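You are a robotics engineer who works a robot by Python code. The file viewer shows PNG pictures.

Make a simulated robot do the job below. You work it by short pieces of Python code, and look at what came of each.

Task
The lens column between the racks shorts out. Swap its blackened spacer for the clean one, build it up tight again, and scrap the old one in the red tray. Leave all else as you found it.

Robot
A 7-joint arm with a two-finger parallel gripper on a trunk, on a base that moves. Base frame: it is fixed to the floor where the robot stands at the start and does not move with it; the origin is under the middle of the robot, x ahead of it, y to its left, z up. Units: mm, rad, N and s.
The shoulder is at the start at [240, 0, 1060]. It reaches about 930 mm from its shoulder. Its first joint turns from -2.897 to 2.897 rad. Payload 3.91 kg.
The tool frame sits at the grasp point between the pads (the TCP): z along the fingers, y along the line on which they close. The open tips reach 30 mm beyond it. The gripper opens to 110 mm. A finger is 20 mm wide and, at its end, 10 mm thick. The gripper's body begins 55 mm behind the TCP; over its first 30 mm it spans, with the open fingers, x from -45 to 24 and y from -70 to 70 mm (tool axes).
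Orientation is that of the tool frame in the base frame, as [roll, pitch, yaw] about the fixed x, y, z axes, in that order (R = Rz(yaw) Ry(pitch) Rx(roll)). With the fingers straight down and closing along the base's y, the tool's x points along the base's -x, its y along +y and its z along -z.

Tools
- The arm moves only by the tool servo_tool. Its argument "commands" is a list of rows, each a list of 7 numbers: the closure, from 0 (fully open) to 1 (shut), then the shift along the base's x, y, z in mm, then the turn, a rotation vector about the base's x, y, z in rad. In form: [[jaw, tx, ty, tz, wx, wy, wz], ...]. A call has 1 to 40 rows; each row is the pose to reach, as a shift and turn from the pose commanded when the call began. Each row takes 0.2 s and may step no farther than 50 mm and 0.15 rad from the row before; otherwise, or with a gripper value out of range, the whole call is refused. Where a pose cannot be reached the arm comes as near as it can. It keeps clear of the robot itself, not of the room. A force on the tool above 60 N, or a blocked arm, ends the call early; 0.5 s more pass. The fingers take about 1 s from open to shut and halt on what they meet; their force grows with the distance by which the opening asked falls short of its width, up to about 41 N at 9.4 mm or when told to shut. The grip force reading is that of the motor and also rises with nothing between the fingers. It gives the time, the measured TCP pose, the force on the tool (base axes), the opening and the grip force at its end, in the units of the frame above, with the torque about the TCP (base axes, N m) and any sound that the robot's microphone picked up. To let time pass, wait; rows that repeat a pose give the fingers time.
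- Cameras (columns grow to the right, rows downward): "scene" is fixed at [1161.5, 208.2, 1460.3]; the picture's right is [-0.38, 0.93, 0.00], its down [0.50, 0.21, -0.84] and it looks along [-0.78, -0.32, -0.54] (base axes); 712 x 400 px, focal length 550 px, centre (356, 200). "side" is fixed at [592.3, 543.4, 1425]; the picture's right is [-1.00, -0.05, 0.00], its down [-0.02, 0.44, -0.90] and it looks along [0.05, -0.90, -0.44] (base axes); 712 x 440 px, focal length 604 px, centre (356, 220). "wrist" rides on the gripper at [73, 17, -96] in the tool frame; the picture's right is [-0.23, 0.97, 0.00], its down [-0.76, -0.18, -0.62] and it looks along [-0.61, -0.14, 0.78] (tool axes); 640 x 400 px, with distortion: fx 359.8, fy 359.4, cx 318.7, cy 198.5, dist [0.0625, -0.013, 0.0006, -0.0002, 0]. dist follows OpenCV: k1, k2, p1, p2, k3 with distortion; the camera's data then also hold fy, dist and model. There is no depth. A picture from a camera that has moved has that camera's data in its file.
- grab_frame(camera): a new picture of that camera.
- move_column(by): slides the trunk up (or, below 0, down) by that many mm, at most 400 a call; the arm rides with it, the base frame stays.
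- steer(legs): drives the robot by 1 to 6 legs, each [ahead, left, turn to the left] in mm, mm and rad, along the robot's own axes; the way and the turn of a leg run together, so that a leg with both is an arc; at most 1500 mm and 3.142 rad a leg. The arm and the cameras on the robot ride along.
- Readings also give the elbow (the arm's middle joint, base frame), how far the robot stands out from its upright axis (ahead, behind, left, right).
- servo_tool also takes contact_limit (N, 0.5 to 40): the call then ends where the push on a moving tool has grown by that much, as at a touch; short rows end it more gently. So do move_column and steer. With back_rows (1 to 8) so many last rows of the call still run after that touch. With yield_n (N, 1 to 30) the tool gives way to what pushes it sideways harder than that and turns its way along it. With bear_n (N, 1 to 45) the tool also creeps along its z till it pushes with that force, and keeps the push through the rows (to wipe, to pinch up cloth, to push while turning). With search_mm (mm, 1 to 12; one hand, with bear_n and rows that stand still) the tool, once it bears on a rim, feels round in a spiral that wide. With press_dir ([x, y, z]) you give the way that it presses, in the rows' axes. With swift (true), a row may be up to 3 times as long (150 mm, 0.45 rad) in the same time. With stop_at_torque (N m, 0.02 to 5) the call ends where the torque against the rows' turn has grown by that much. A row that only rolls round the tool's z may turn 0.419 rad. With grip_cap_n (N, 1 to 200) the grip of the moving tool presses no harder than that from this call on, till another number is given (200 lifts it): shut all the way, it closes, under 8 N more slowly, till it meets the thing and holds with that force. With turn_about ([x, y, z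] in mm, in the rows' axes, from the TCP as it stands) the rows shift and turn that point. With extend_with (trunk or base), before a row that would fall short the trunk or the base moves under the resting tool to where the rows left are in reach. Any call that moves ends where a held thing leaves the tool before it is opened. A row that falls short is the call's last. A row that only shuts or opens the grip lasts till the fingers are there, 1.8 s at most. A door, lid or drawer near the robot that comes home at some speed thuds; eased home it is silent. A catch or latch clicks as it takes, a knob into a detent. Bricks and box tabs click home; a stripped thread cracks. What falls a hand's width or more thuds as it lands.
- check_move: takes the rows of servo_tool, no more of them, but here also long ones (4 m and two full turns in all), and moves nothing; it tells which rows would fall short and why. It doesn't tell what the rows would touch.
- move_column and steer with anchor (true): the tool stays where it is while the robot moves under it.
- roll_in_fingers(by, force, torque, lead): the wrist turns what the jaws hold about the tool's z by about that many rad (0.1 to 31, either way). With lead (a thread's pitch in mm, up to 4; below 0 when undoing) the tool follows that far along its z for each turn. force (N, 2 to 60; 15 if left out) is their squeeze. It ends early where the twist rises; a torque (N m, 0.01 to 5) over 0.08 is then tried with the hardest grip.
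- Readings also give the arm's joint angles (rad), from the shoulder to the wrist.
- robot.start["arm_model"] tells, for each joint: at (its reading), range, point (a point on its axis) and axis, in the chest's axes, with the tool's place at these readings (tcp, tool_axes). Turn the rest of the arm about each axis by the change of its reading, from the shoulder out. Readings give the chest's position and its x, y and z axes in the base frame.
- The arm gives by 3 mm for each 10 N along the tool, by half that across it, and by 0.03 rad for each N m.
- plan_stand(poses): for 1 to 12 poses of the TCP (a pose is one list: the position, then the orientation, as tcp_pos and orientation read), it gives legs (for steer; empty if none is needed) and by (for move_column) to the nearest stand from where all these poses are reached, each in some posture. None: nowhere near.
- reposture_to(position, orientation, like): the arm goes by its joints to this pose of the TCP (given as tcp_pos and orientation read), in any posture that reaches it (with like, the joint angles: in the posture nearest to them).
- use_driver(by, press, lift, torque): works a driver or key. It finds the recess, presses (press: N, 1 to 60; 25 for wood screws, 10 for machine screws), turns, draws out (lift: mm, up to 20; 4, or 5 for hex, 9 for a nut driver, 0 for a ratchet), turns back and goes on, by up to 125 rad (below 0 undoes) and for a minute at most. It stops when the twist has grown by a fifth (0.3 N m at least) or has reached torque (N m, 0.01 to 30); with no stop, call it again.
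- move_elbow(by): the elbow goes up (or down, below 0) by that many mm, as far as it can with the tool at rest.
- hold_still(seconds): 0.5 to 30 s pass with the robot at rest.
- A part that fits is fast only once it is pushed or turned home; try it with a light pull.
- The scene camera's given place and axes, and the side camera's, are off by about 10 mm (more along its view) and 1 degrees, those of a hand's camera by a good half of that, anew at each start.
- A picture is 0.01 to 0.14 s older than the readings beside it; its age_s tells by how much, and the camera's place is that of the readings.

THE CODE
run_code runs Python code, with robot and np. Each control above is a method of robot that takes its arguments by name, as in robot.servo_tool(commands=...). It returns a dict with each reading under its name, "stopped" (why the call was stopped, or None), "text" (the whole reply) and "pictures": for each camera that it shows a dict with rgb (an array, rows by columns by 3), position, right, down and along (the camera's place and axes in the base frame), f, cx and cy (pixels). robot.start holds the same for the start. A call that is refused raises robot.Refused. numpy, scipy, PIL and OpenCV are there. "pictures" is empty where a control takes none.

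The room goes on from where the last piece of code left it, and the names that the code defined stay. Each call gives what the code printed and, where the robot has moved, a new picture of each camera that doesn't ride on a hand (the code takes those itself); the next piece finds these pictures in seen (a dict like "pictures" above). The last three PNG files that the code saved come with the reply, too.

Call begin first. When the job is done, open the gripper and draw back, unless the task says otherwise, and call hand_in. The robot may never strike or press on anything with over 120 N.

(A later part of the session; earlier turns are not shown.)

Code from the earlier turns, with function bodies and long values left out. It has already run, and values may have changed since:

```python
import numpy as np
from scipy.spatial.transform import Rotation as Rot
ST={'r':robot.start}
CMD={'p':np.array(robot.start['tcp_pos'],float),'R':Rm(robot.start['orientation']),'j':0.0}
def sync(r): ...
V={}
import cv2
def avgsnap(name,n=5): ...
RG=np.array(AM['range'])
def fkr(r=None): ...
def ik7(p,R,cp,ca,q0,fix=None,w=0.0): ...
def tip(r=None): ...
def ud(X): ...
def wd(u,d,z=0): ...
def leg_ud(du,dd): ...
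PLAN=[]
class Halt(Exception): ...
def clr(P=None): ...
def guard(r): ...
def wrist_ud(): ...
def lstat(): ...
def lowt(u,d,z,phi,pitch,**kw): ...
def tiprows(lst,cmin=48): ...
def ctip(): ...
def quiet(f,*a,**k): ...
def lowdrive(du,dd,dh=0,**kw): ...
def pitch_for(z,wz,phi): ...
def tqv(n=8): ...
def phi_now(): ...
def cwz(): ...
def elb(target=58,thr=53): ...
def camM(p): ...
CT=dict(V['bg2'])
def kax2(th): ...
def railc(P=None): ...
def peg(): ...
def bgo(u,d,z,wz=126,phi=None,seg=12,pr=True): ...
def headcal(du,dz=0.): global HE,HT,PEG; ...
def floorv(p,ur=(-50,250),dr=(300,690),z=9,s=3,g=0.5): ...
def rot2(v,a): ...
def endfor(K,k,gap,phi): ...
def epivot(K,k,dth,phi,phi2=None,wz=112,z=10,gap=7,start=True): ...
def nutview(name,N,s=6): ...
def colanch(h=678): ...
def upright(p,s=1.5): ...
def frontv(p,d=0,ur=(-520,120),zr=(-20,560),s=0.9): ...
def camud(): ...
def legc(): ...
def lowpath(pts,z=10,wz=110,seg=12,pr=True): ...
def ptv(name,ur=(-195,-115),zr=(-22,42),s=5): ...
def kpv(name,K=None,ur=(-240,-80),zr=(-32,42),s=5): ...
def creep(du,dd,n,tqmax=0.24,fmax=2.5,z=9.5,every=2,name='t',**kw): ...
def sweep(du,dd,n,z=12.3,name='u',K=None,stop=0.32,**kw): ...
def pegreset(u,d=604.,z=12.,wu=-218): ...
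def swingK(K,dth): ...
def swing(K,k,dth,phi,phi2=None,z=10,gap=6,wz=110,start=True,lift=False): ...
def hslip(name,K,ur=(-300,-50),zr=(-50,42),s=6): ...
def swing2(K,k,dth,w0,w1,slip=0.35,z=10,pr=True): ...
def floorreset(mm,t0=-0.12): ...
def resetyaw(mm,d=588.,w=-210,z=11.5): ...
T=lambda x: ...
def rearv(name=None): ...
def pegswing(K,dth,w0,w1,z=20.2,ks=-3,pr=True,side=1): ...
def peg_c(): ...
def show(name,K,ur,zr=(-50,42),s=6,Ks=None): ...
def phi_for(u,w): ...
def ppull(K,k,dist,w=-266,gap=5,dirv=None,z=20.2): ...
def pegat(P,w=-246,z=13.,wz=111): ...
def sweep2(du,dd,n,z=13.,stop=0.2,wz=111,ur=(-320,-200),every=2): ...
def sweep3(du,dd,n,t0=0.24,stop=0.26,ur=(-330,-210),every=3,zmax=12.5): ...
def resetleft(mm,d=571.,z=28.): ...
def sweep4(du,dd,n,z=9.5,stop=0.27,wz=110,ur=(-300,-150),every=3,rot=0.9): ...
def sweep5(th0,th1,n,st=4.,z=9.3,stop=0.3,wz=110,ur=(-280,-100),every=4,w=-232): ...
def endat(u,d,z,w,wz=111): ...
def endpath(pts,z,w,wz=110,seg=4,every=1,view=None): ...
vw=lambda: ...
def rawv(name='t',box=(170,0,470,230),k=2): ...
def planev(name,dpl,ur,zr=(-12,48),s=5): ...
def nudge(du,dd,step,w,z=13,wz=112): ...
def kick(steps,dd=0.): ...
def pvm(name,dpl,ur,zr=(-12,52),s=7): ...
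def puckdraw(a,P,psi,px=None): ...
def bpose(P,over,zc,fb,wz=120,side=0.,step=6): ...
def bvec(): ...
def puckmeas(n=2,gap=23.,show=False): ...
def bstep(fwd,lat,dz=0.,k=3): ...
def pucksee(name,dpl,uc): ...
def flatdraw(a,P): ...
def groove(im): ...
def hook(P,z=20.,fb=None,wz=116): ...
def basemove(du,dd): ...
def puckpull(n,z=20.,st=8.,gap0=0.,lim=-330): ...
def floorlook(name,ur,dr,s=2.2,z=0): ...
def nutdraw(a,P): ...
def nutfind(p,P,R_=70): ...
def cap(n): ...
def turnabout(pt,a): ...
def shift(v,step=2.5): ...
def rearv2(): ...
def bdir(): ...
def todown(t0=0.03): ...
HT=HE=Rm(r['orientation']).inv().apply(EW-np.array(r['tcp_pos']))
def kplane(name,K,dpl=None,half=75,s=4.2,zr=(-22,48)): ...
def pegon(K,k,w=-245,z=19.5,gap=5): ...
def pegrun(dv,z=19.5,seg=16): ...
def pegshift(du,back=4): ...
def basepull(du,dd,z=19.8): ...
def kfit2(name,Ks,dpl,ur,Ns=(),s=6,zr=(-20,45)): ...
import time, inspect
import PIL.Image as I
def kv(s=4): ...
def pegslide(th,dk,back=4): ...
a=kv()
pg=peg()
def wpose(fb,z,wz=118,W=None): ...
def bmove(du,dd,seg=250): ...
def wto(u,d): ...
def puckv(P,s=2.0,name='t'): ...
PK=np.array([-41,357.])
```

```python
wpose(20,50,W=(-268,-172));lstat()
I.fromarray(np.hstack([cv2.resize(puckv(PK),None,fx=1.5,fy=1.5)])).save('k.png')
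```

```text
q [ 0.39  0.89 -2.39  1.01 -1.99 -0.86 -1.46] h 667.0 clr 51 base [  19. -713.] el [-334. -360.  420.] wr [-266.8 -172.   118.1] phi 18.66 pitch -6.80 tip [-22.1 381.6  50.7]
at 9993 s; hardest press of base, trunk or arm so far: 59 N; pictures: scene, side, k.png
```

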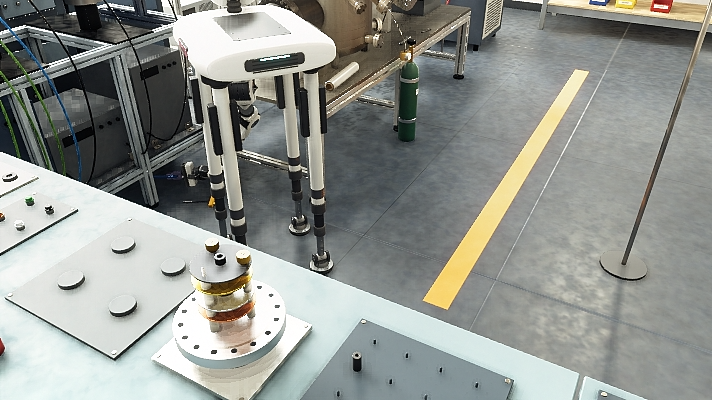

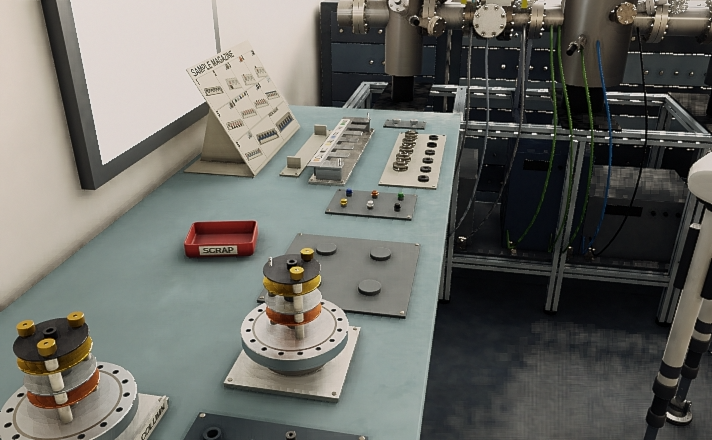

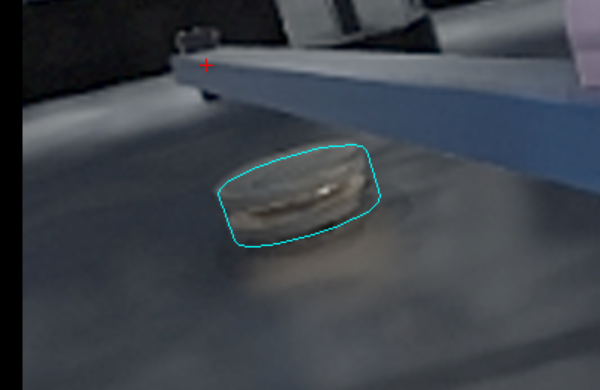

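```python
r=ST['r'];q=np.array(r['joint angles']);off=np.array(r['tcp_pos'])-fkr()[2];R0=CMD['R'];w0=CMD['p']-R0.apply([0,0,205]);print(RG.round(2).tolist())
for dphi in range(10,71,10):
    R=Rot.from_euler('z',dphi,degrees=True)*R0;q,e,P_=ik7(w0+R.apply([0,0,205])-off,R,r['chest position'],r['chest axes'],q,w=5.);print(20+dphi,q.round(2),'%.1f clr %.0f'%(e,clr(P_)))
def nrm(fb): f=np.radians(fb);return np.array([np.cos(f),-np.sin(f)])
def fb1(P): return np.degrees(np.arcsin((P[0]+268)/578))-6.5
def barleg():
    a=wrist_ud()[:2];e=ud(tip())[:2];t=ud(np.array(ST['r']['tcp_pos']))[:2];S=np.vstack([np.linspace(t,e,120)])
    return np.hypot(np.maximum(np.maximum(-50-S[:,0],S[:,0]),0),np.maximum(np.maximum(-S[:,1],S[:,1]-45),0)).min()
def sweep(P,fbf,n,ds=12,over=30,zc=15.5,wz=112):
    P=np.array(P,float)
    for i in range(n):
        P=P+ds*nrm(fbf(P));bpose(P,over,zc,fbf(P),wz=wz,side=-27);t=tqv(1)
        print(P.round(0),'fb %.0f z %.1f'%(fbf(P),ud(tip())[2]),t[:2],'leg %.0f'%barleg(),'w',wrist_ud().round(0),'clr %.0f'%clr())
        if barleg()<22 or abs(t[1])>0.6 or legc()<45: print('stop');break
    return P
PK=np.array([-40,357.])
bpose(PK,30,45,fb1(PK),wz=116,side=-36);bpose(PK,30,15.5,fb1(PK),wz=112,side=-36);bpose(PK,30,15.5,fb1(PK),wz=112,side=-27)
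PK=sweep(PK,fb1,5)
I.fromarray(np.hstack([cv2.resize(puckv(PK),None,fx=1.5,fy=1.5)])).save('k.png')
```

```text
[[-2.86, 2.86], [-1.15, 2.16], [-2.57, 2.57], [0.03, 2.57], [-2.86, 2.86], [-2.01, 2.01], [-3.0, 3.0]]
30 [ 0.33  0.93 -2.47  1.01 -2.08 -0.92 -1.37] 0.0 clr 59
40 [ 0.27  0.97 -2.54  1.01 -2.16 -0.99 -1.3 ] 0.0 clr 66
50 [ 0.25  0.98 -2.57  1.01 -2.31 -1.04 -1.23] 0.0 clr 68
60 [ 0.25  0.98 -2.57  1.01 -2.5  -1.09 -1.15] 0.0 clr 68
70 [ 0.25  0.98 -2.57  1.01 -2.69 -1.15 -1.09] 0.0 clr 68
80 [ 0.25  0.98 -2.57  1.01 -2.86 -1.21 -1.04] 0.0 clr 68
90 [ 0.08  0.87 -2.57  0.72 -2.86 -1.48 -1.03] 44.7 clr 49
[-29. 354.] fb 18 z 12.3 [ 0.262 -0.15 ] leg 106 w [-267. -168.  115.] clr 55
[-17. 350.] fb 19 z 12.3 [ 0.249 -0.12 ] leg 100 w [-266. -166.  113.] clr 56
[ -6. 346.] fb 20 z 11.5 [ 0.261 -0.11 ] leg 96 w [-269. -164.  113.] clr 55
[  5. 342.] fb 22 z 10.5 [ 0.259 -0.15 ] leg 92 w [-269. -161.  113.] clr 53
[ 17. 337.] fb 23 z 11.1 [ 0.197 -0.18 ] leg 85 w [-267. -160.  112.] clr 54
at 10016 s; hardest press of base, trunk or arm so far: 59 N; pictures: scene, side, k.png
```

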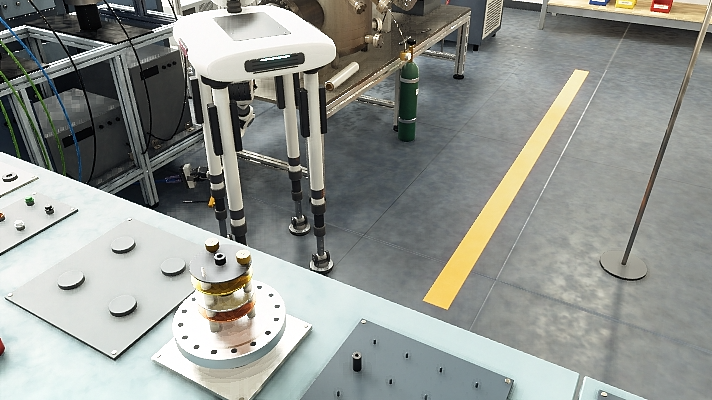

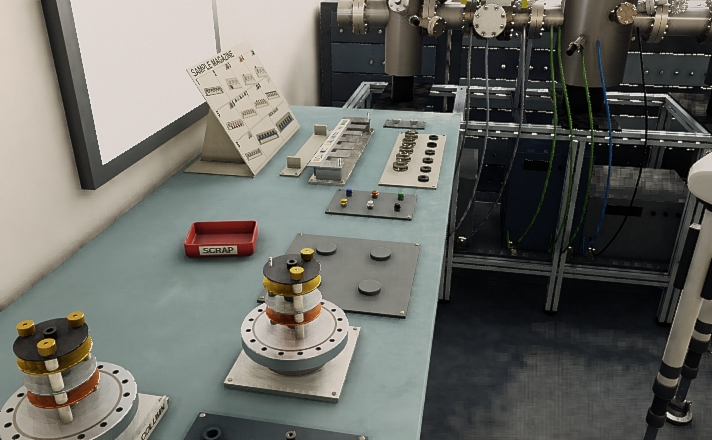

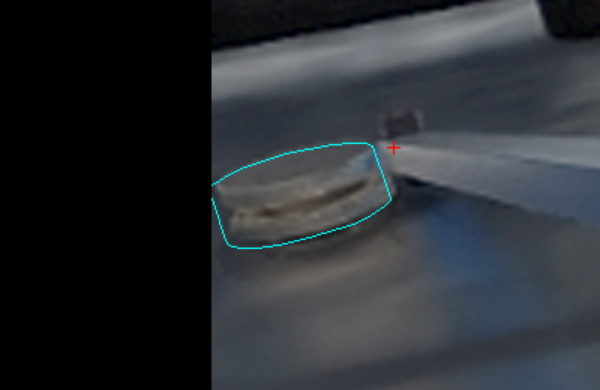

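```python
PK=sweep(PK,fb1,12)
I.fromarray(np.hstack([cv2.resize(puckv(PK),None,fx=1.5,fy=1.5)])).save('k.png'); lstat()
```

```text
[ 28. 333.] fb 24 z 9.2 [ 0.228 -0.07 ] leg 77 w [-265. -158.  111.] clr 54
[ 39. 328.] fb 26 z 11.7 [ 0.223 -0.18 ] leg 74 w [-266. -157.  113.] clr 53
[ 49. 322.] fb 27 z 10.7 [ 0.278 -0.11 ] leg 69 w [-268. -155.  113.] clr 54
[ 60. 317.] fb 28 z 11.2 [ 0.238 -0.16 ] leg 63 w [-267. -153.  113.] clr 54
[ 71. 311.] fb 29 z 12.4 [ 0.291 -0.14 ] leg 58 w [-266. -151.  114.] clr 52
[ 81. 306.] fb 31 z 12.6 [ 0.271 -0.09 ] leg 52 w [-267. -151.  114.] clr 55
[ 92. 299.] fb 32 z 12.0 [ 0.231 -0.15 ] leg 46 w [-266. -149.  113.] clr 54
[102. 293.] fb 33 z 12.1 [ 0.245 -0.22 ] leg 42 w [-265. -146.  113.] clr 54
[112. 286.] fb 35 z 12.2 [ 0.233 -0.22 ] leg 36 w [-267. -145.  113.] clr 54
[122. 280.] fb 36 z 11.1 [ 0.291 -0.11 ] leg 29 w [-264. -143.  112.] clr 54
[131. 273.] fb 37 z 11.4 [ 0.237 -0.15 ] leg 24 w [-265. -140.  112.] clr 55
[141. 265.] fb 39 z 11.1 [ 0.169 -0.17 ] leg 21 w [-266. -138.  113.] clr 56
stop
q [ 0.22  0.91 -2.42  0.86 -2.26 -0.92 -1.18] h 665.6 clr 56 base [  19. -713.] el [-307. -323.  423.] wr [-265.8 -138.2  113.3] phi 36.97 pitch -10.09 tip [137.4 306.5  11.1]
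at 10041 s; hardest press of base, trunk or arm so far: 59 N; pictures: scene, side, k.png
```

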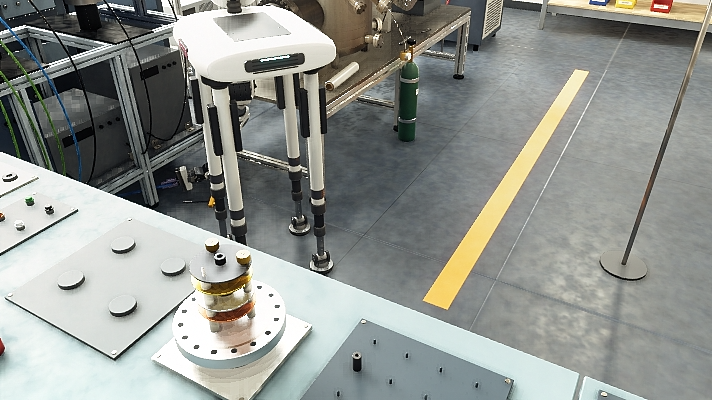

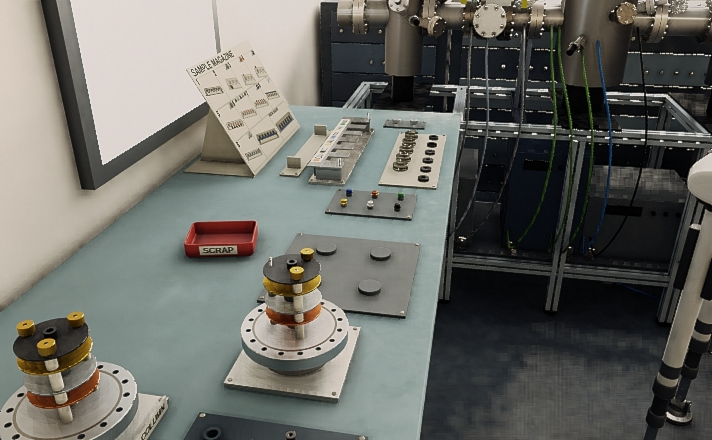

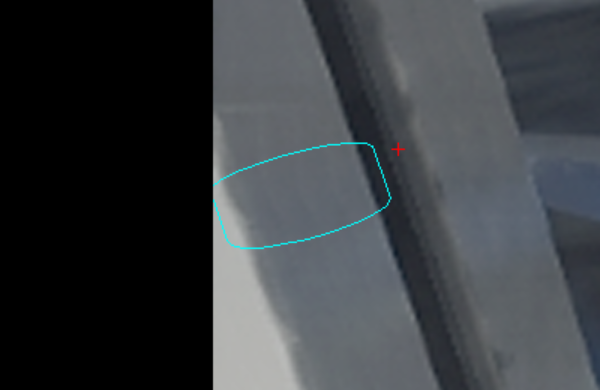

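```python
bpose(PK,30,16,fb1(PK),wz=112,side=-36);wpose(34,52,W=(-266,-145));wpose(12,52,W=(-266,-160));lstat()
wto(-266,-690);print(ud(tip()),barleg())
wpose(18,52);wto(-208,-668);print(ud(tip()),barleg())
wto(-146,-470);print(ud(tip()),barleg(),bdir())
if barleg()>22:
    wto(-84,-268);print(ud(tip()),barleg(),bdir());lstat()
    wpose(21,52)
I.fromarray(np.hstack([cv2.resize(puckv(PK),None,fx=1.5,fy=1.5)])).save('k.png')
```

```text
q [ 0.34  0.9  -2.39  0.98 -1.77 -0.87 -1.55] h 665.6 clr 54 base [  19. -713.] el [-329. -347.  422.] wr [-265.  -161.   118.9] phi 10.52 pitch -6.64 tip [-101.2  421.8   53.2]
q [ 0.24  0.88 -2.44  0.86 -1.7  -0.94 -1.49] h 678.3 clr 58 base [   18. -1060.] el [-309. -684.  429.] wr [-269.4 -505.9  116.1] phi 10.33 pitch -6.57 tip [-107.5   77.5   51.1]
[-104.89633701 -105.59241521   50.07051849] 119.00994062172644
[  10.39429005 -100.89969936   53.32284087] 101.43367585362935
[77.96690793 86.37480855 52.12284087] 46.27784058907977 (np.float64(18.057295779513066), np.float64(-6.600302115634651))
[144.82232544 307.21123243  51.82950695] 37.57382026241134 (np.float64(18.22918311805233), np.float64(-6.600302115634654))
q [ 0.29  0.87 -2.38  0.9  -1.92 -0.89 -1.42] h 673.5 clr 53 base [ 208. -809.] el [-127. -443.  423.] wr [ -79.6 -255.   117.4] phi 16.58 pitch -6.62 tip [144.8 307.2  51.8]
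at 10117 s; hardest press of base, trunk or arm so far: 59 N; pictures: scene, side, k.png
```

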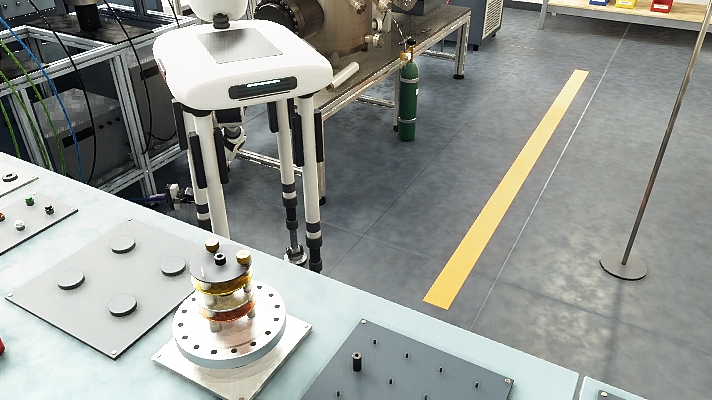

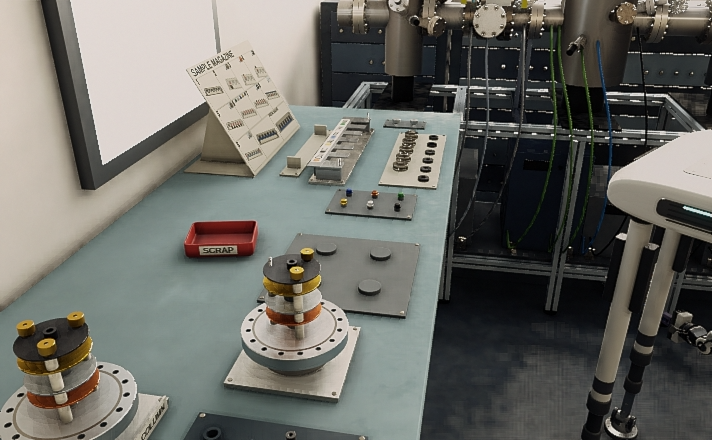

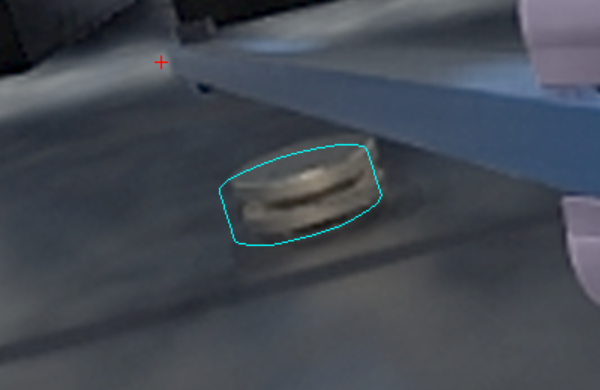

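```python
def fb2(P): return min(77.,np.degrees(np.arctan2(P[0],P[1])-np.arcsin(42/np.hypot(*P))))
def fpose(P,over,zc,fb,wz=112,side=-27):
    f=np.radians(fb);b=np.array([np.sin(f),np.cos(f)]);E=np.array(P)+over*b+side*nrm(fb);z=zc-over*(wz-zc)/(632-over)*0.97;ph=phi_now()+fb-bdir()[0]
    quiet(lowt,E[0],E[1],z,ph,pitch_for(z,wz,ph),step=7,astep=0.014,hold=1,cmin=42);elb(thr=50)
    if railc()<43: raise Halt('rail')
def bud(): return ud(np.array([*ST['r']['robot x, y, heading'][:2],0]))[:2]
def follow(thr=22):
    e=wrist_ud()[:2]-bud()-np.array([-290,545])
    if np.linalg.norm(e)>thr:
        e=e*min(1.3,55/np.linalg.norm(e));elb(target=62,thr=56);l=leg_ud(*e);l[2]=0.;r=robot.steer(legs=[[float(x) for x in l]],anchor=True);guard(r);ST['r']=r;elb(thr=50);print('base',bud().round(0),'clr %.0f'%clr())
def sweep2(P,n,ds=22,over=24):
    P=np.array(P,float)
    for i in range(n):
        for j in range(4): P=P+ds/4*nrm(fb2(P))
        fpose(P,over,15.,fb2(P));t=tqv(1)
        print(P.round(0),'fb %.0f z %.1f'%(fb2(P),ud(tip())[2]),t[:2],'leg %.0f'%barleg(),'w',wrist_ud().round(0),'clr %.0f'%clr())
        if barleg()<8 or abs(t[1])>0.5 or legc()<45: print('stop');break
        follow()
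    return P
PK=np.array([140,269.])
fpose(PK,26,45,fb2(PK)-1,wz=116,side=-35);fpose(PK,26,15,fb2(PK)-1,side=-35);print(barleg(),tqv(1));follow()
PK=sweep2(PK,6)
I.fromarray(np.hstack([cv2.resize(puckv(PK),None,fx=1.5,fy=1.5)])).save('k.png')
```

```text
7.657125531342146 [ 0.278 -0.01  -0.039]
base [ 166. -793.] clr 59
[161. 261.] fb 24 z 12.8 [ 0.22 -0.06] leg 11 w [-132. -236.  111.] clr 52
[180. 252.] fb 28 z 12.1 [ 0.099 -0.16 ] leg 11 w [-147. -225.  111.] clr 52
base [ 139. -764.] clr 60
[200. 241.] fb 32 z 11.0 [ 0.301 -0.15 ] leg 8 w [-165. -212.  111.] clr 53
[218. 229.] fb 36 z 10.8 [ 0.242 -0.1  ] leg 10 w [-177. -197.  111.] clr 53
base [ 108. -739.] clr 60
[235. 215.] fb 40 z 11.5 [ 0.226 -0.11 ] leg 10 w [-187. -182.  111.] clr 60
[252. 201.] fb 44 z 11.2 [ 0.255 -0.21 ] leg 10 w [-198. -168.  111.] clr 58
base [  82. -704.] clr 58
at 10145 s; hardest press of base, trunk or arm so far: 59 N; pictures: scene, side, k.png
```

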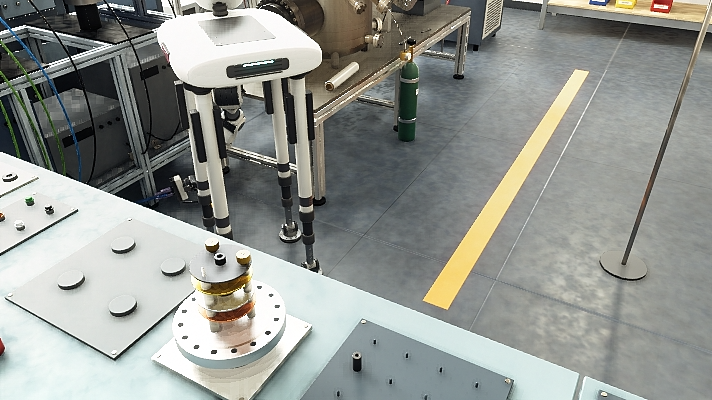

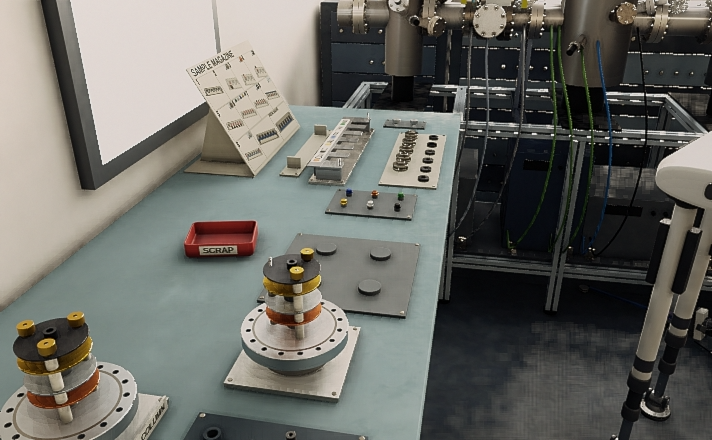

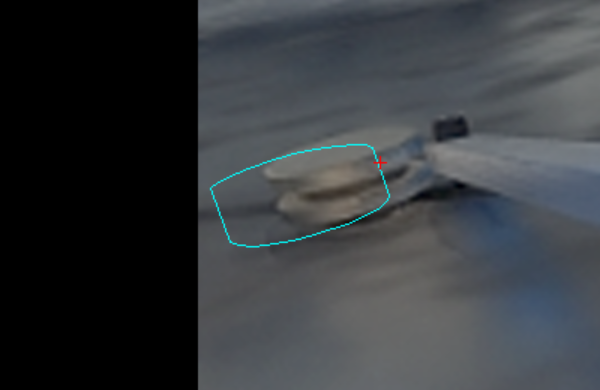

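```python
t0=ud(tip());ST['r']=robot.hold_still(seconds=0.5);print(t0,ud(tip()),ctip(),tqv(1),barleg());lstat()
I.fromarray(np.hstack([cv2.resize(puckv(PK),None,fx=1.5,fy=1.5)])).save('k.png');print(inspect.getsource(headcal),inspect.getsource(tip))
```

```text
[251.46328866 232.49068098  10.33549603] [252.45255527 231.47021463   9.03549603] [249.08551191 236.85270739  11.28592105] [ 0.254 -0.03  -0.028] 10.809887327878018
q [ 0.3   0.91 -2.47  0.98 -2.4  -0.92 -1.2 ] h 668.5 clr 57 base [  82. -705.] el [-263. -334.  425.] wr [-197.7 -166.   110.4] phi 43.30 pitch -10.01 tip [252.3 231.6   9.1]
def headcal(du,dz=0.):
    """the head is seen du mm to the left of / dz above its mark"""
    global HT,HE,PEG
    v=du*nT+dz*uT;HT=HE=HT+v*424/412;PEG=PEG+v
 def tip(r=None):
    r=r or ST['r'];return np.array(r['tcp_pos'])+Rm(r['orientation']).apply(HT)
at 10146 s; hardest press of base, trunk or arm so far: 59 N; pictures: scene, side, k.png
```

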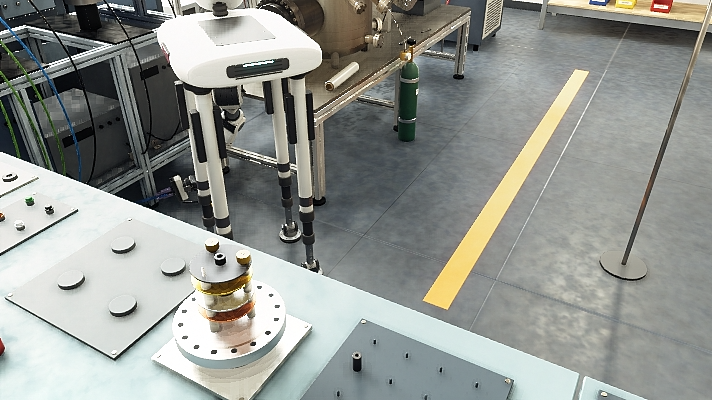

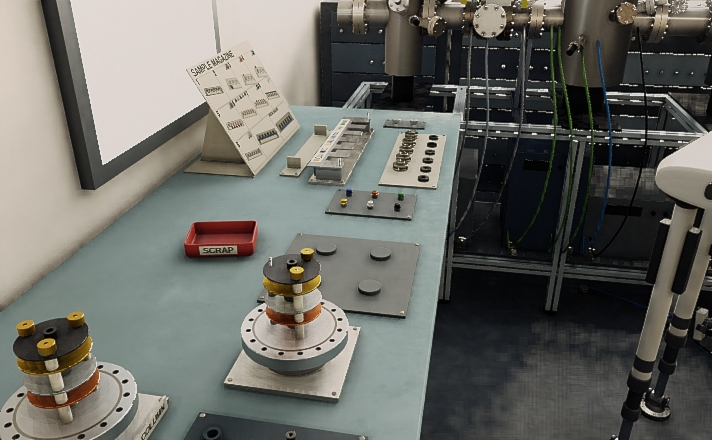

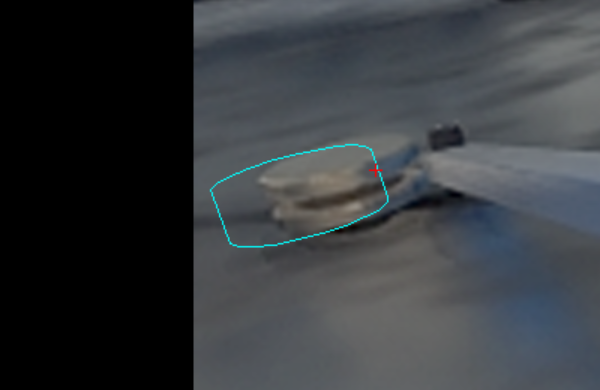

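```python
headcal(-17,2.5);print(HE,bdir());PK=np.array([243,210.])
ims=[puckv(PK)]
PK=sweep2(PK,5,over=26);ST['r']=robot.hold_still(seconds=0.5)
ims.append(puckv(PK))
I.fromarray(cv2.resize(np.hstack(ims),None,fx=1.5,fy=1.5)).save('k.png'); lstat()
```

```text
[-77.44674528   2.03306463 397.64768695] (np.float64(41.363310239510554), np.float64(-9.762587850846792))
[259. 195.] fb 46 z 8.4 [ 0.185 -0.21 ] leg 11 w [-205. -150.  110.] clr 60
[274. 179.] fb 49 z 9.5 [ 0.211 -0.25 ] leg 9 w [-214. -133.  111.] clr 60
base [  75. -663.] clr 60
[288. 162.] fb 53 z 9.4 [ 0.207 -0.2  ] leg 10 w [-217. -116.  110.] clr 60
[301. 144.] fb 57 z 6.9 [ 0.231 -0.22 ] leg 11 w [-223. -100.  110.] clr 60
[312. 125.] fb 61 z 6.3 [ 0.227 -0.19 ] leg 9 w [-227.  -81.  110.] clr 58
base [  59. -615.] clr 62
q [ 0.23  0.96 -2.57  0.97 -2.62 -1.08 -1.1 ] h 668.5 clr 62 base [  59. -616.] el [-280. -233.  436.] wr [-226.6  -82.5  111. ] phi 63.41 pitch -10.32 tip [324.4 151.8   7.6]
at 10159 s; hardest press of base, trunk or arm so far: 59 N; pictures: scene, side, k.png
```

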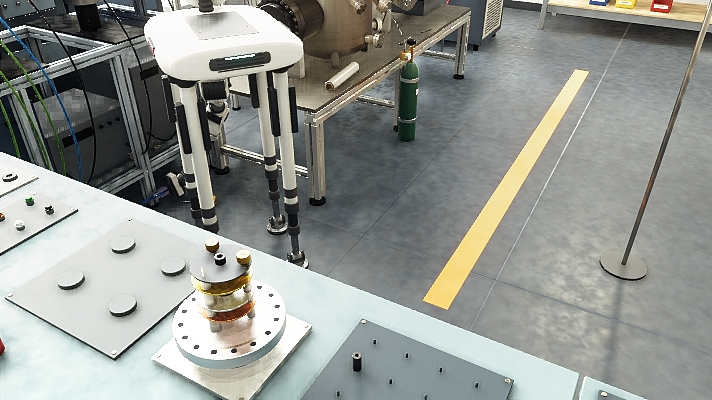

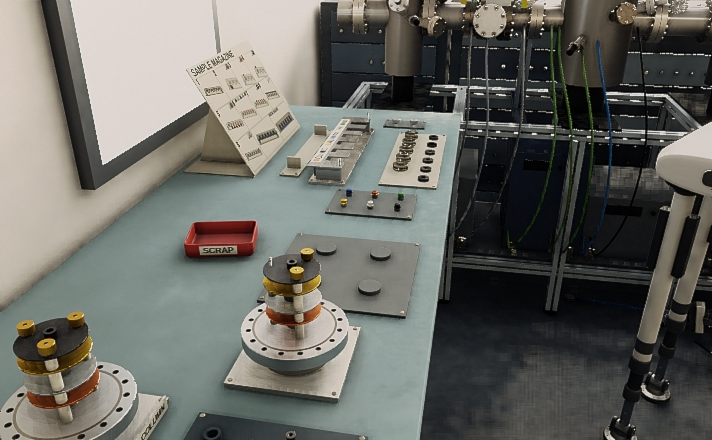

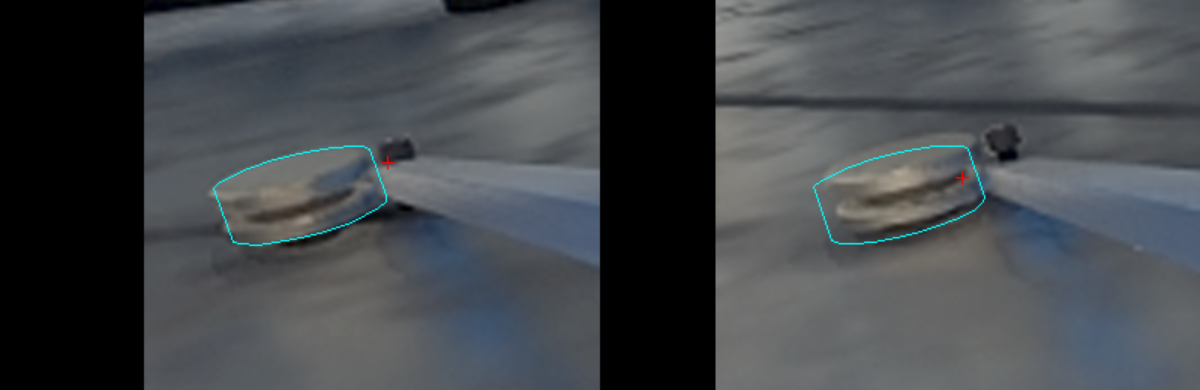

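```python
headcal(-7,0);PK=np.array([316,131.])
def fb2(P): return min(FBM,np.degrees(np.arctan2(P[0],P[1])-np.arcsin(41/np.hypot(*P))))
FBM=74.
def sweep2(P,n,ds=22,over=24,zc=17.5):
    P=np.array(P,float)
    for i in range(n):
        for j in range(4): P=P+ds/4*nrm(fb2(P))
        fpose(P,over,zc,fb2(P));t=tqv(1)
        print(P.round(0),'fb %.0f'%fb2(P),ud(tip()).round(0),t[:2],'leg %.0f'%barleg(),'w',wrist_ud().round(0),'clr %.0f rail %.0f q5 %.2f'%(clr(),railc(),ST['r']['joint angles'][4]))
        if barleg()<5 or abs(t[1])>0.4 or legc()<45: print('stop');break
        follow()
    return P
PK=sweep2(PK,3,over=22);ST['r']=robot.hold_still(seconds=0.5)
I.fromarray(cv2.resize(puckv(PK),None,fx=1.5,fy=1.5)).save('k.png'); I.fromarray(rawv()).save('k2.png'); lstat()
```

```text
[326. 112.] fb 64 [337. 137.  10.] [ 0.177 -0.23 ] leg 9 w [-228.  -63.  112.] clr 62 rail 85 q5 -2.64
[335.  92.] fb 68 [347. 118.  12.] [ 0.242 -0.19 ] leg 7 w [-230.  -45.  111.] clr 60 rail 71 q5 -2.66
base [  64. -590.] clr 67
[343.  71.] fb 72 [358.  91.  11.] [ 0.204 -0.13 ] leg 9 w [-229.  -29.  112.] clr 67 rail 55 q5 -2.76
q [ 0.16  0.96 -2.58  0.9  -2.76 -1.21 -1.03] h 665.3 clr 67 base [  64. -590.] el [-268. -186.  435.] wr [-228.8  -29.   112.2] phi 75.67 pitch -10.22 tip [357.7  90.    9.2]
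at 10167 s; hardest press of base, trunk or arm so far: 59 N; pictures: scene, side, k.png, k2.png
```

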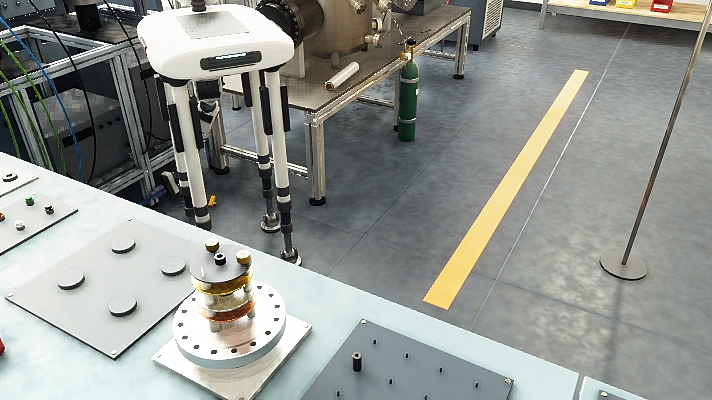

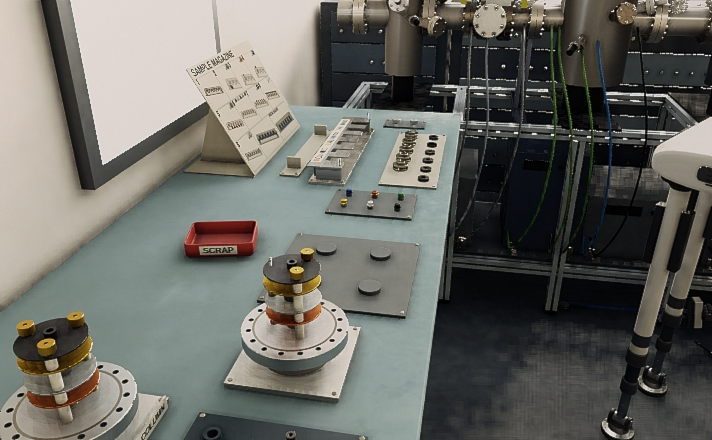

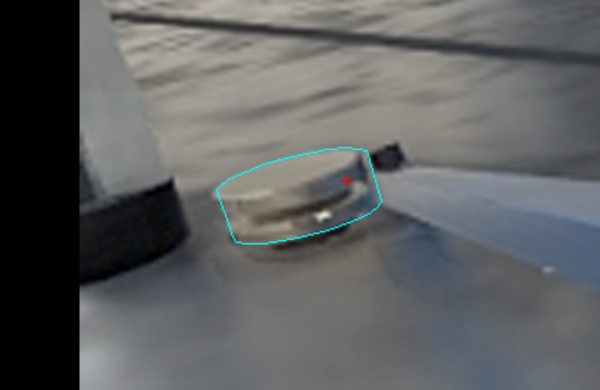

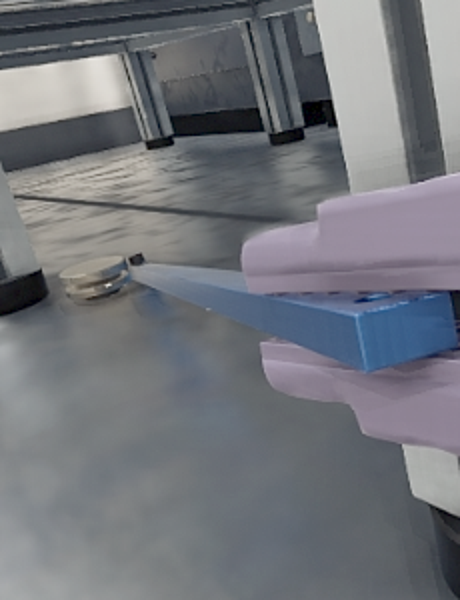

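```python
headcal(-10,2)
p=V['t'];a=floorv(p,ur=(280,480),dr=(-30,120),z=0,s=4,g=0.6);b=floorv(p,ur=(280,480),dr=(-30,120),z=20,s=4,g=0.6)
I.fromarray(np.hstack([a,b])).save('k.png');print(bdir(),ud(tip()),barleg())
```

```text
(np.float64(70.08162395414463), np.float64(-9.429747507778375)) [355.25940672 100.12656215  10.34029932] 8.457728805053364
at 10167 s; hardest press of base, trunk or arm so far: 59 N; pictures: k.png
```

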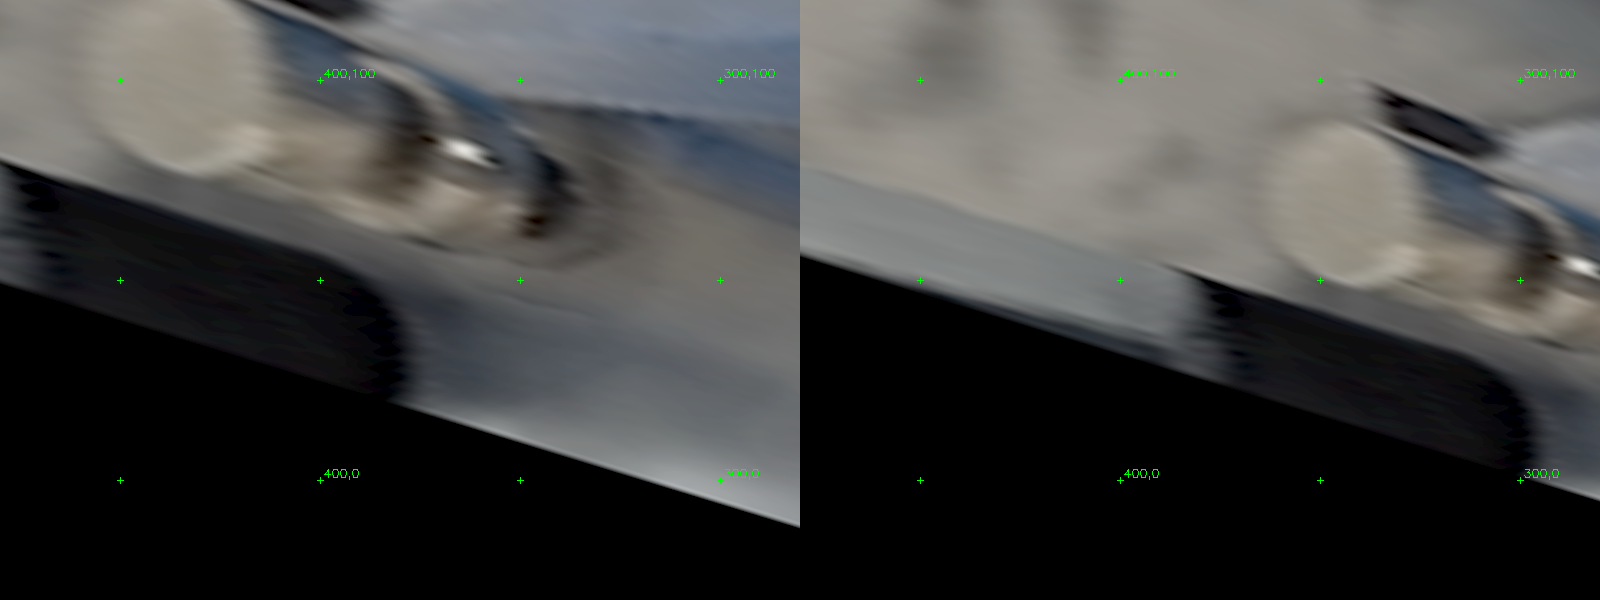

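```python
FBM=72.5;PK=np.array([345,69.])
PK=sweep2(PK,5,ds=20,over=18,zc=16.5);ST['r']=robot.hold_still(seconds=0.5)
I.fromarray(cv2.resize(puckv(PK),None,fx=1.5,fy=1.5)).save('k.png');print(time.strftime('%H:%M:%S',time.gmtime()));lstat()
```

```text
[351.  50.] fb 72 [360.  71.   9.] [ 0.226 -0.24 ] leg 25 w [-228.  -38.  111.] clr 67 rail 63 q5 -2.82
predicted clearance 65 err 4.9 [ 0.27  0.96 -2.57  1.03 -2.86 -1.13 -1.05]

Traceback (most recent call last):
  File "code803", line 4, in fpose
    quiet(lowt,E[0],E[1],z,ph,pitch_for(z,wz,ph),step=7,astep=0.014,hold=1,cmin=42);elb(thr=50)
    ~~~~~^^^^^^^^^^^^^^^^^^^^^^^^^^^^^^^^^^^^^^^^^^^^^^^^^^^^^^^^^^^^^^^^^^^^^^^^^^
  File "code270", line 13, in quiet
    with contextlib.redirect_stdout(b): return f(*a,**k)
                                               ~^^^^^^^^
  File "code245", line 22, in lowt
    R=Rrig(-96.6+phi,pitch);return lowp(wd(u,d,z)-R.apply(HT),R,**kw)
                                   ~~~~^^^^^^^^^^^^^^^^^^^^^^^^^^^^^^
  File "code245", line 13, in lowp
    if clr(P)<cmin or e>3: print('predicted clearance %.0f err %.1f'%(clr(P),e),q.round(2));raise Halt('too near the base')
                                                                                            ^^^^^^^^^^^^^^^^^^^^^^^^^^^^^^^
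Halt: too near the base
at 10169 s; hardest press of base, trunk or arm so far: 59 N; pictures: scene, side
```

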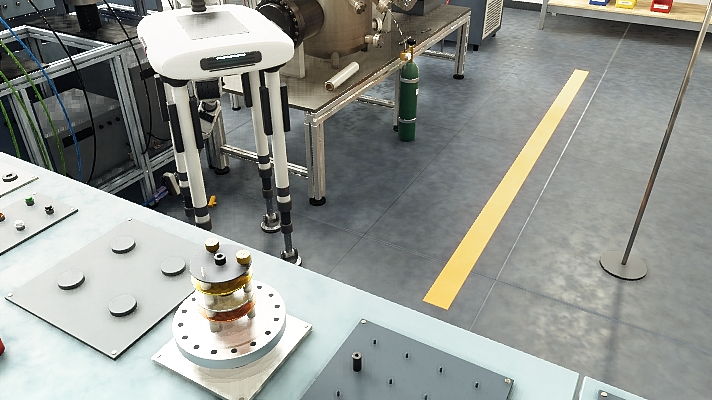

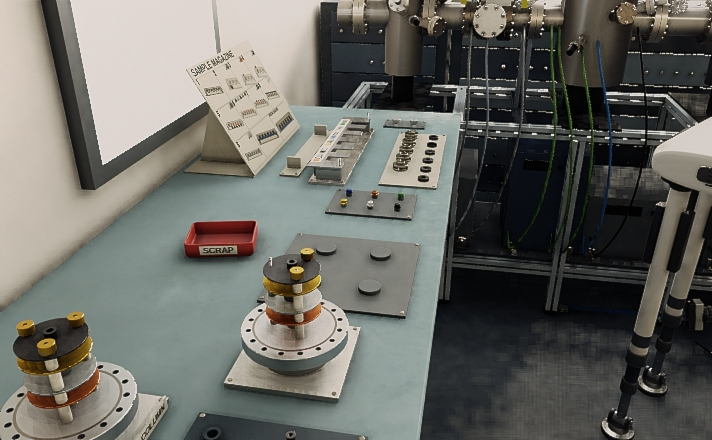

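```python
PK=np.array([351,50.])
def bsweep(P,L_,over):
    fb=bdir()[0];n=nrm(fb);b=np.array([n[1]*-1,n[0]]);e=ud(tip())[:2];tgt=P+L_*n+over*b-27*n;v=tgt-e
    l=leg_ud(*v);l[2]=0.;r=robot.steer(legs=[[float(x) for x in l]],contact_limit=12);guard(r);sync(r)
    fb=bdir()[0];n=nrm(fb);b=np.array([-n[1],n[0]]);e=ud(tip());P=P+max(0,(e[:2]+27*n-P)@n)*n
    print(P.round(0),'over %.0f'%((e[:2]-P)@b),'fb %.1f z %.1f'%(fb,e[2]),tqv(1),'clr %.0f'%clr());return P
for L_,ov in((25,17),(25,18),(30,24)): PK=bsweep(PK,L_,ov)
I.fromarray(cv2.resize(puckv(PK),None,fx=1.5,fy=1.5)).save('k.png'); lstat()
```

```text
[358.  26.] over 16 fb 73.9 z 8.4 [ 0.183 -0.19   0.314] clr 61
[365.   3.] over 18 fb 74.0 z 8.5 [ 0.129 -0.15  -0.935] clr 62
[372. -24.] over 23 fb 74.2 z 8.4 [ 0.054 -0.16   0.184] clr 62
q [ 0.18  0.96 -2.58  0.92 -2.82 -1.21 -1.03] h 664.7 clr 62 base [  90. -650.] el [-243. -254.  433.] wr [-202.2  -98.1  108.9] phi 77.85 pitch -10.06 tip [386.6   8.8   8.7]
at 10174 s; hardest press of base, trunk or arm so far: 59 N; pictures: scene, side, k.png
```

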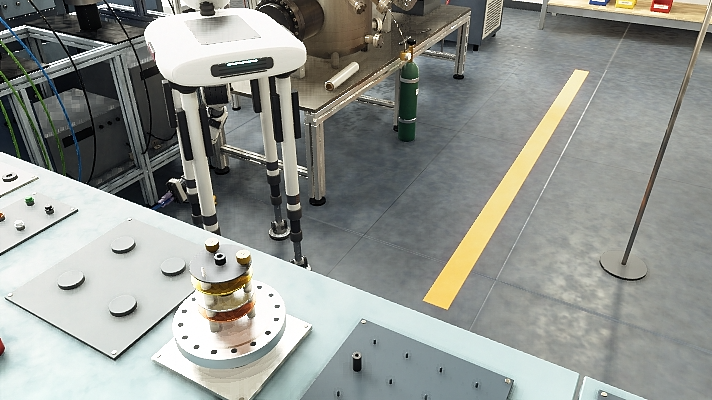

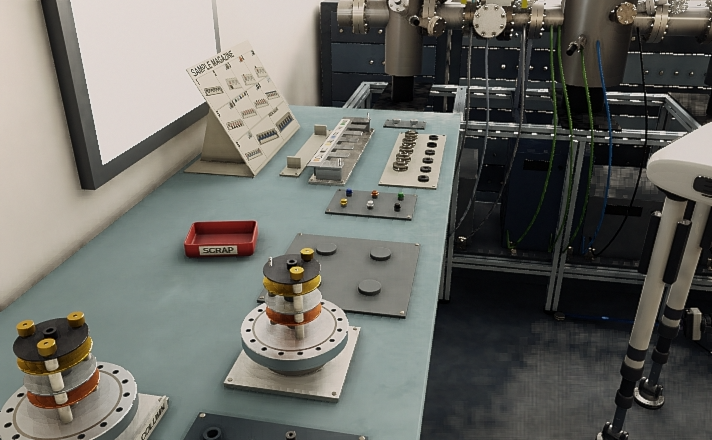

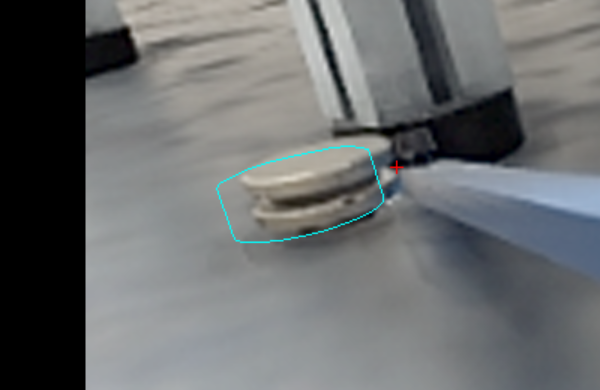

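```python
headcal(-3,0);PK=np.array([371,-19.])
PK=bsweep(PK,30,21)
r=robot.move_column(by=3.);guard(r);sync(r)
for L_ in (50,50,50,55): PK=bsweep(PK,L_,27)
I.fromarray(cv2.resize(puckv(PK),None,fx=1.5,fy=1.5)).save('k.png'); lstat()
print(PLAN)
```

```text
[380. -49.] over 21 fb 73.6 z 7.8 [ 0.044 -0.22  -1.532] clr 62
[394. -97.] over 27 fb 73.9 z 9.2 [ 0.19  -0.13  -0.246] clr 64
[ 407. -144.] over 27 fb 73.8 z 9.6 [ 0.215 -0.16   0.328] clr 64
[ 421. -192.] over 28 fb 73.7 z 10.7 [ 0.168 -0.19  -0.199] clr 61
[ 436. -244.] over 28 fb 73.8 z 8.6 [ 0.101 -0.15  -0.774] clr 62
q [ 0.17  0.96 -2.57  0.9  -2.82 -1.23 -1.02] h 664.8 clr 62 base [ 158. -871.] el [-173. -474.  433.] wr [-134.7 -320.1  108.6] phi 77.99 pitch -9.88 tip [ 454.  -211.6   10. ]
[(array([ 921.97042737,   75.06935359, 1061.75695954]), np.float64(-1.0), array([ 528.19477636, -200.31007203, 1250.62326498]), array([ 0.69611445,  1.8746372 , -2.1       ,  1.84531276, -0.2747804 ,
       -0.98125413, -2.42078296])), (array([ 906.06307546,   94.08421346, 1012.25695954]), np.float64(1.7400000000000002), array([ 536.15864597, -204.20865142, 1204.69676132]), array([ 0.68918457,  1.74646648, -2.12      ,  1.84543662, -0.3973759 ,
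       -1.00904237, -2.44091812])), (array([889.69827733, 112.99690243, 962.75695954]), np.float64(4.48), array([ 539.03158111, -204.8834104 , 1155.80185573]), array([ 0.68452052,  1.61214942, -2.14      ,  1.82461037, -0.52513018,
       -1.01633895, -2.46085061])), (array([872.88144014, 131.78566964, 913.25695954]), np.float64(7.220000000000001), array([ 536.44354322, -201.65765896, 1106.47411279]), array([ 0.68101591,  1.47640355, -2.16      ,  1.7829014 , -0.65809356,
       -1.00509957, -2.47119923])), (array([855.61900459, 150.42904759, 863.75695954]), np.float64(9.96), array([ 529.13524066, -194.02483157, 1059.251666  ]), array([ 0.67602477,  1.34383037, -2.18      ,  1.72030795, -0.79601624,
       -0.98080809, -2.46311327])), (array([837.91843029, 168.9059012 , 814.25695954]), np.float64(12.7), array([ 518.81146355, -181.6014706 , 1016.26574741]), array([ 0.66500696,  1.21860596, -2.2       ,  1.63648362, -0.93803407,
       -0.95221131, -2.42924112])), (array([819.78817863, 187.19547615, 764.75695954]), np.float64(15.440000000000001), array([ 507.72014329, -163.98309114,  978.92595552]), array([ 0.64111525,  1.10412035, -2.22      ,  1.53028642, -1.08086898,
       -0.93041931, -2.36522529])), (array([801.23769347, 205.27744634, 715.25695954]), np.float64(18.18), array([ 497.94418052, -140.45344487,  947.70191624]), array([ 0.59488281,  1.00231597, -2.24      ,  1.39898926, -1.21596938,
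       -0.92699954, -2.27138689])), (array([782.27737955, 223.13196037, 665.75695954]), np.float64(20.92), array([ 490.32602109, -109.50664909,  921.96040814]), array([ 0.51398974,  0.91244451, -2.26      ,  1.23658263, -1.32791508,
       -0.9508157 , -2.15225949])), (array([762.91857867, 240.73968689, 616.25695954]), np.float64(23.66), array([482.80915015, -68.09908863, 899.7906091 ]), array([ 0.38128004,  0.82893349, -2.28      ,  1.02888044, -1.39581965,
       -1.00463765, -2.01007428])), (array([743.17354379, 258.08185887, 566.75695954]), np.float64(26.4), array([466.1331452 ,  -9.29926521, 877.07469461]), array([ 0.15829161,  0.73465065, -2.3       ,  0.73027361, -1.38858229,
       -1.08217172, -1.82553299]))]
at 10185 s; hardest press of base, trunk or arm so far: 59 N; pictures: scene, side, k.png
```

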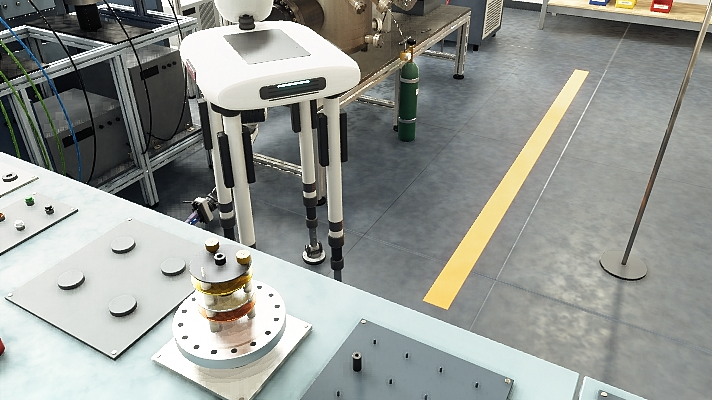

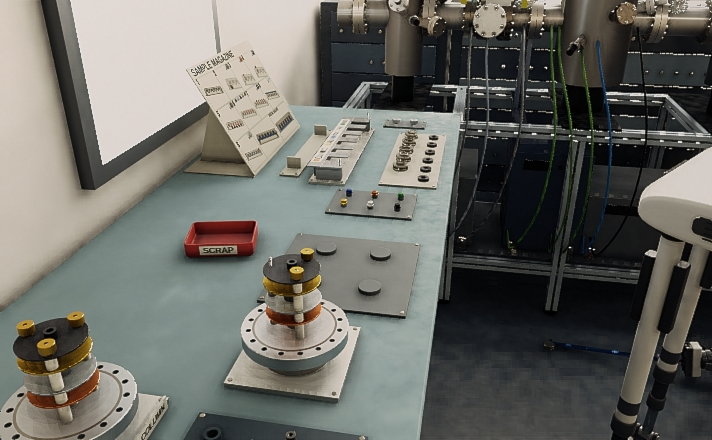

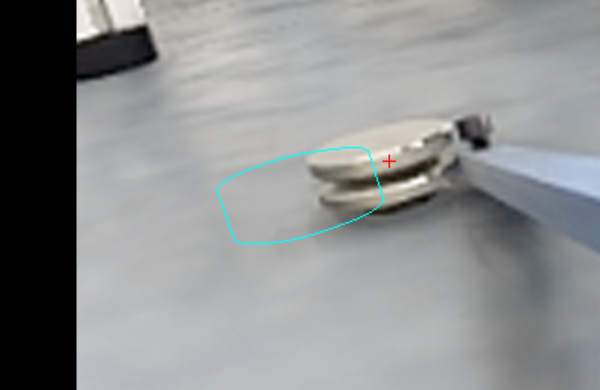

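```python
headcal(-21,2);PUCK=np.array([438,-222.])
def wfast(phi,z,wz=120):
    W=wrist_ud()[:2];v=ctip()[:2]-ud(CMD['p']-CMD['R'].apply([0,0,205]))[:2];E=ud(CMD['p']-CMD['R'].apply([0,0,205]))[:2]+rot2(v,phi-phi_now())
    quiet(lowt,E[0],E[1],z,phi,pitch_for(z,wz,phi),step=10,astep=0.028,hold=1,cmin=42);elb()
print(rot2(np.array([0,1.]),10))
sync(robot.hold_still(seconds=0.5));r=robot.move_column(by=14.);guard(r);sync(r);print(cwz(),ctip())
wfast(phi_now()-4,50,wz=122);lstat()
r=robot.steer(legs=[[float(x) for x in (*leg_ud(0,-300)[:2],0)]],contact_limit=20);guard(r);sync(r);elb()
for ph in (60,46,32,18,5): wfast(ph,58);print(ph,clr(),end='|')
lstat();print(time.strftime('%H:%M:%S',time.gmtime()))
```

```text
[0.17364818 0.98480775]
121.95563153988824 [ 450.37285389 -191.44832948   21.10280404]
q [ 0.21  0.95 -2.54  0.91 -2.79 -1.23 -1.03] h 677.5 clr 70 base [ 158. -871.] el [-179. -483.  444.] wr [-138.8 -321.7  121.2] phi 73.74 pitch -7.12 tip [ 438.1 -147.9   51.7]
60 63.55857496344637|46 56.05049126492547|32 53.30469269654603|predicted clearance 41 err 0.1 [ 0.43  0.78 -2.21  0.9  -2.28 -0.8  -1.32]

Traceback (most recent call last):
  File "code811", line 4, in wfast
    quiet(lowt,E[0],E[1],z,phi,pitch_for(z,wz,phi),step=10,astep=0.028,hold=1,cmin=42);elb()
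    ~~~~~^^^^^^^^^^^^^^^^^^^^^^^^^^^^^^^^^^^^^^^^^^^^^^^^^^^^^^^^^^^^^^^^^^^^^^^^^^^^^
  File "code270", line 13, in quiet
    with contextlib.redirect_stdout(b): return f(*a,**k)
                                               ~^^^^^^^^
  File "code245", line 22, in lowt
    R=Rrig(-96.6+phi,pitch);return lowp(wd(u,d,z)-R.apply(HT),R,**kw)
                                   ~~~~^^^^^^^^^^^^^^^^^^^^^^^^^^^^^^
  File "code245", line 13, in lowp
    if clr(P)<cmin or e>3: print('predicted clearance %.0f err %.1f'%(clr(P),e),q.round(2));raise Halt('too near the base')
                                                                                            ^^^^^^^^^^^^^^^^^^^^^^^^^^^^^^^
Halt: too near the base
at 10201 s; hardest press of base, trunk or arm so far: 59 N; pictures: scene, side
```

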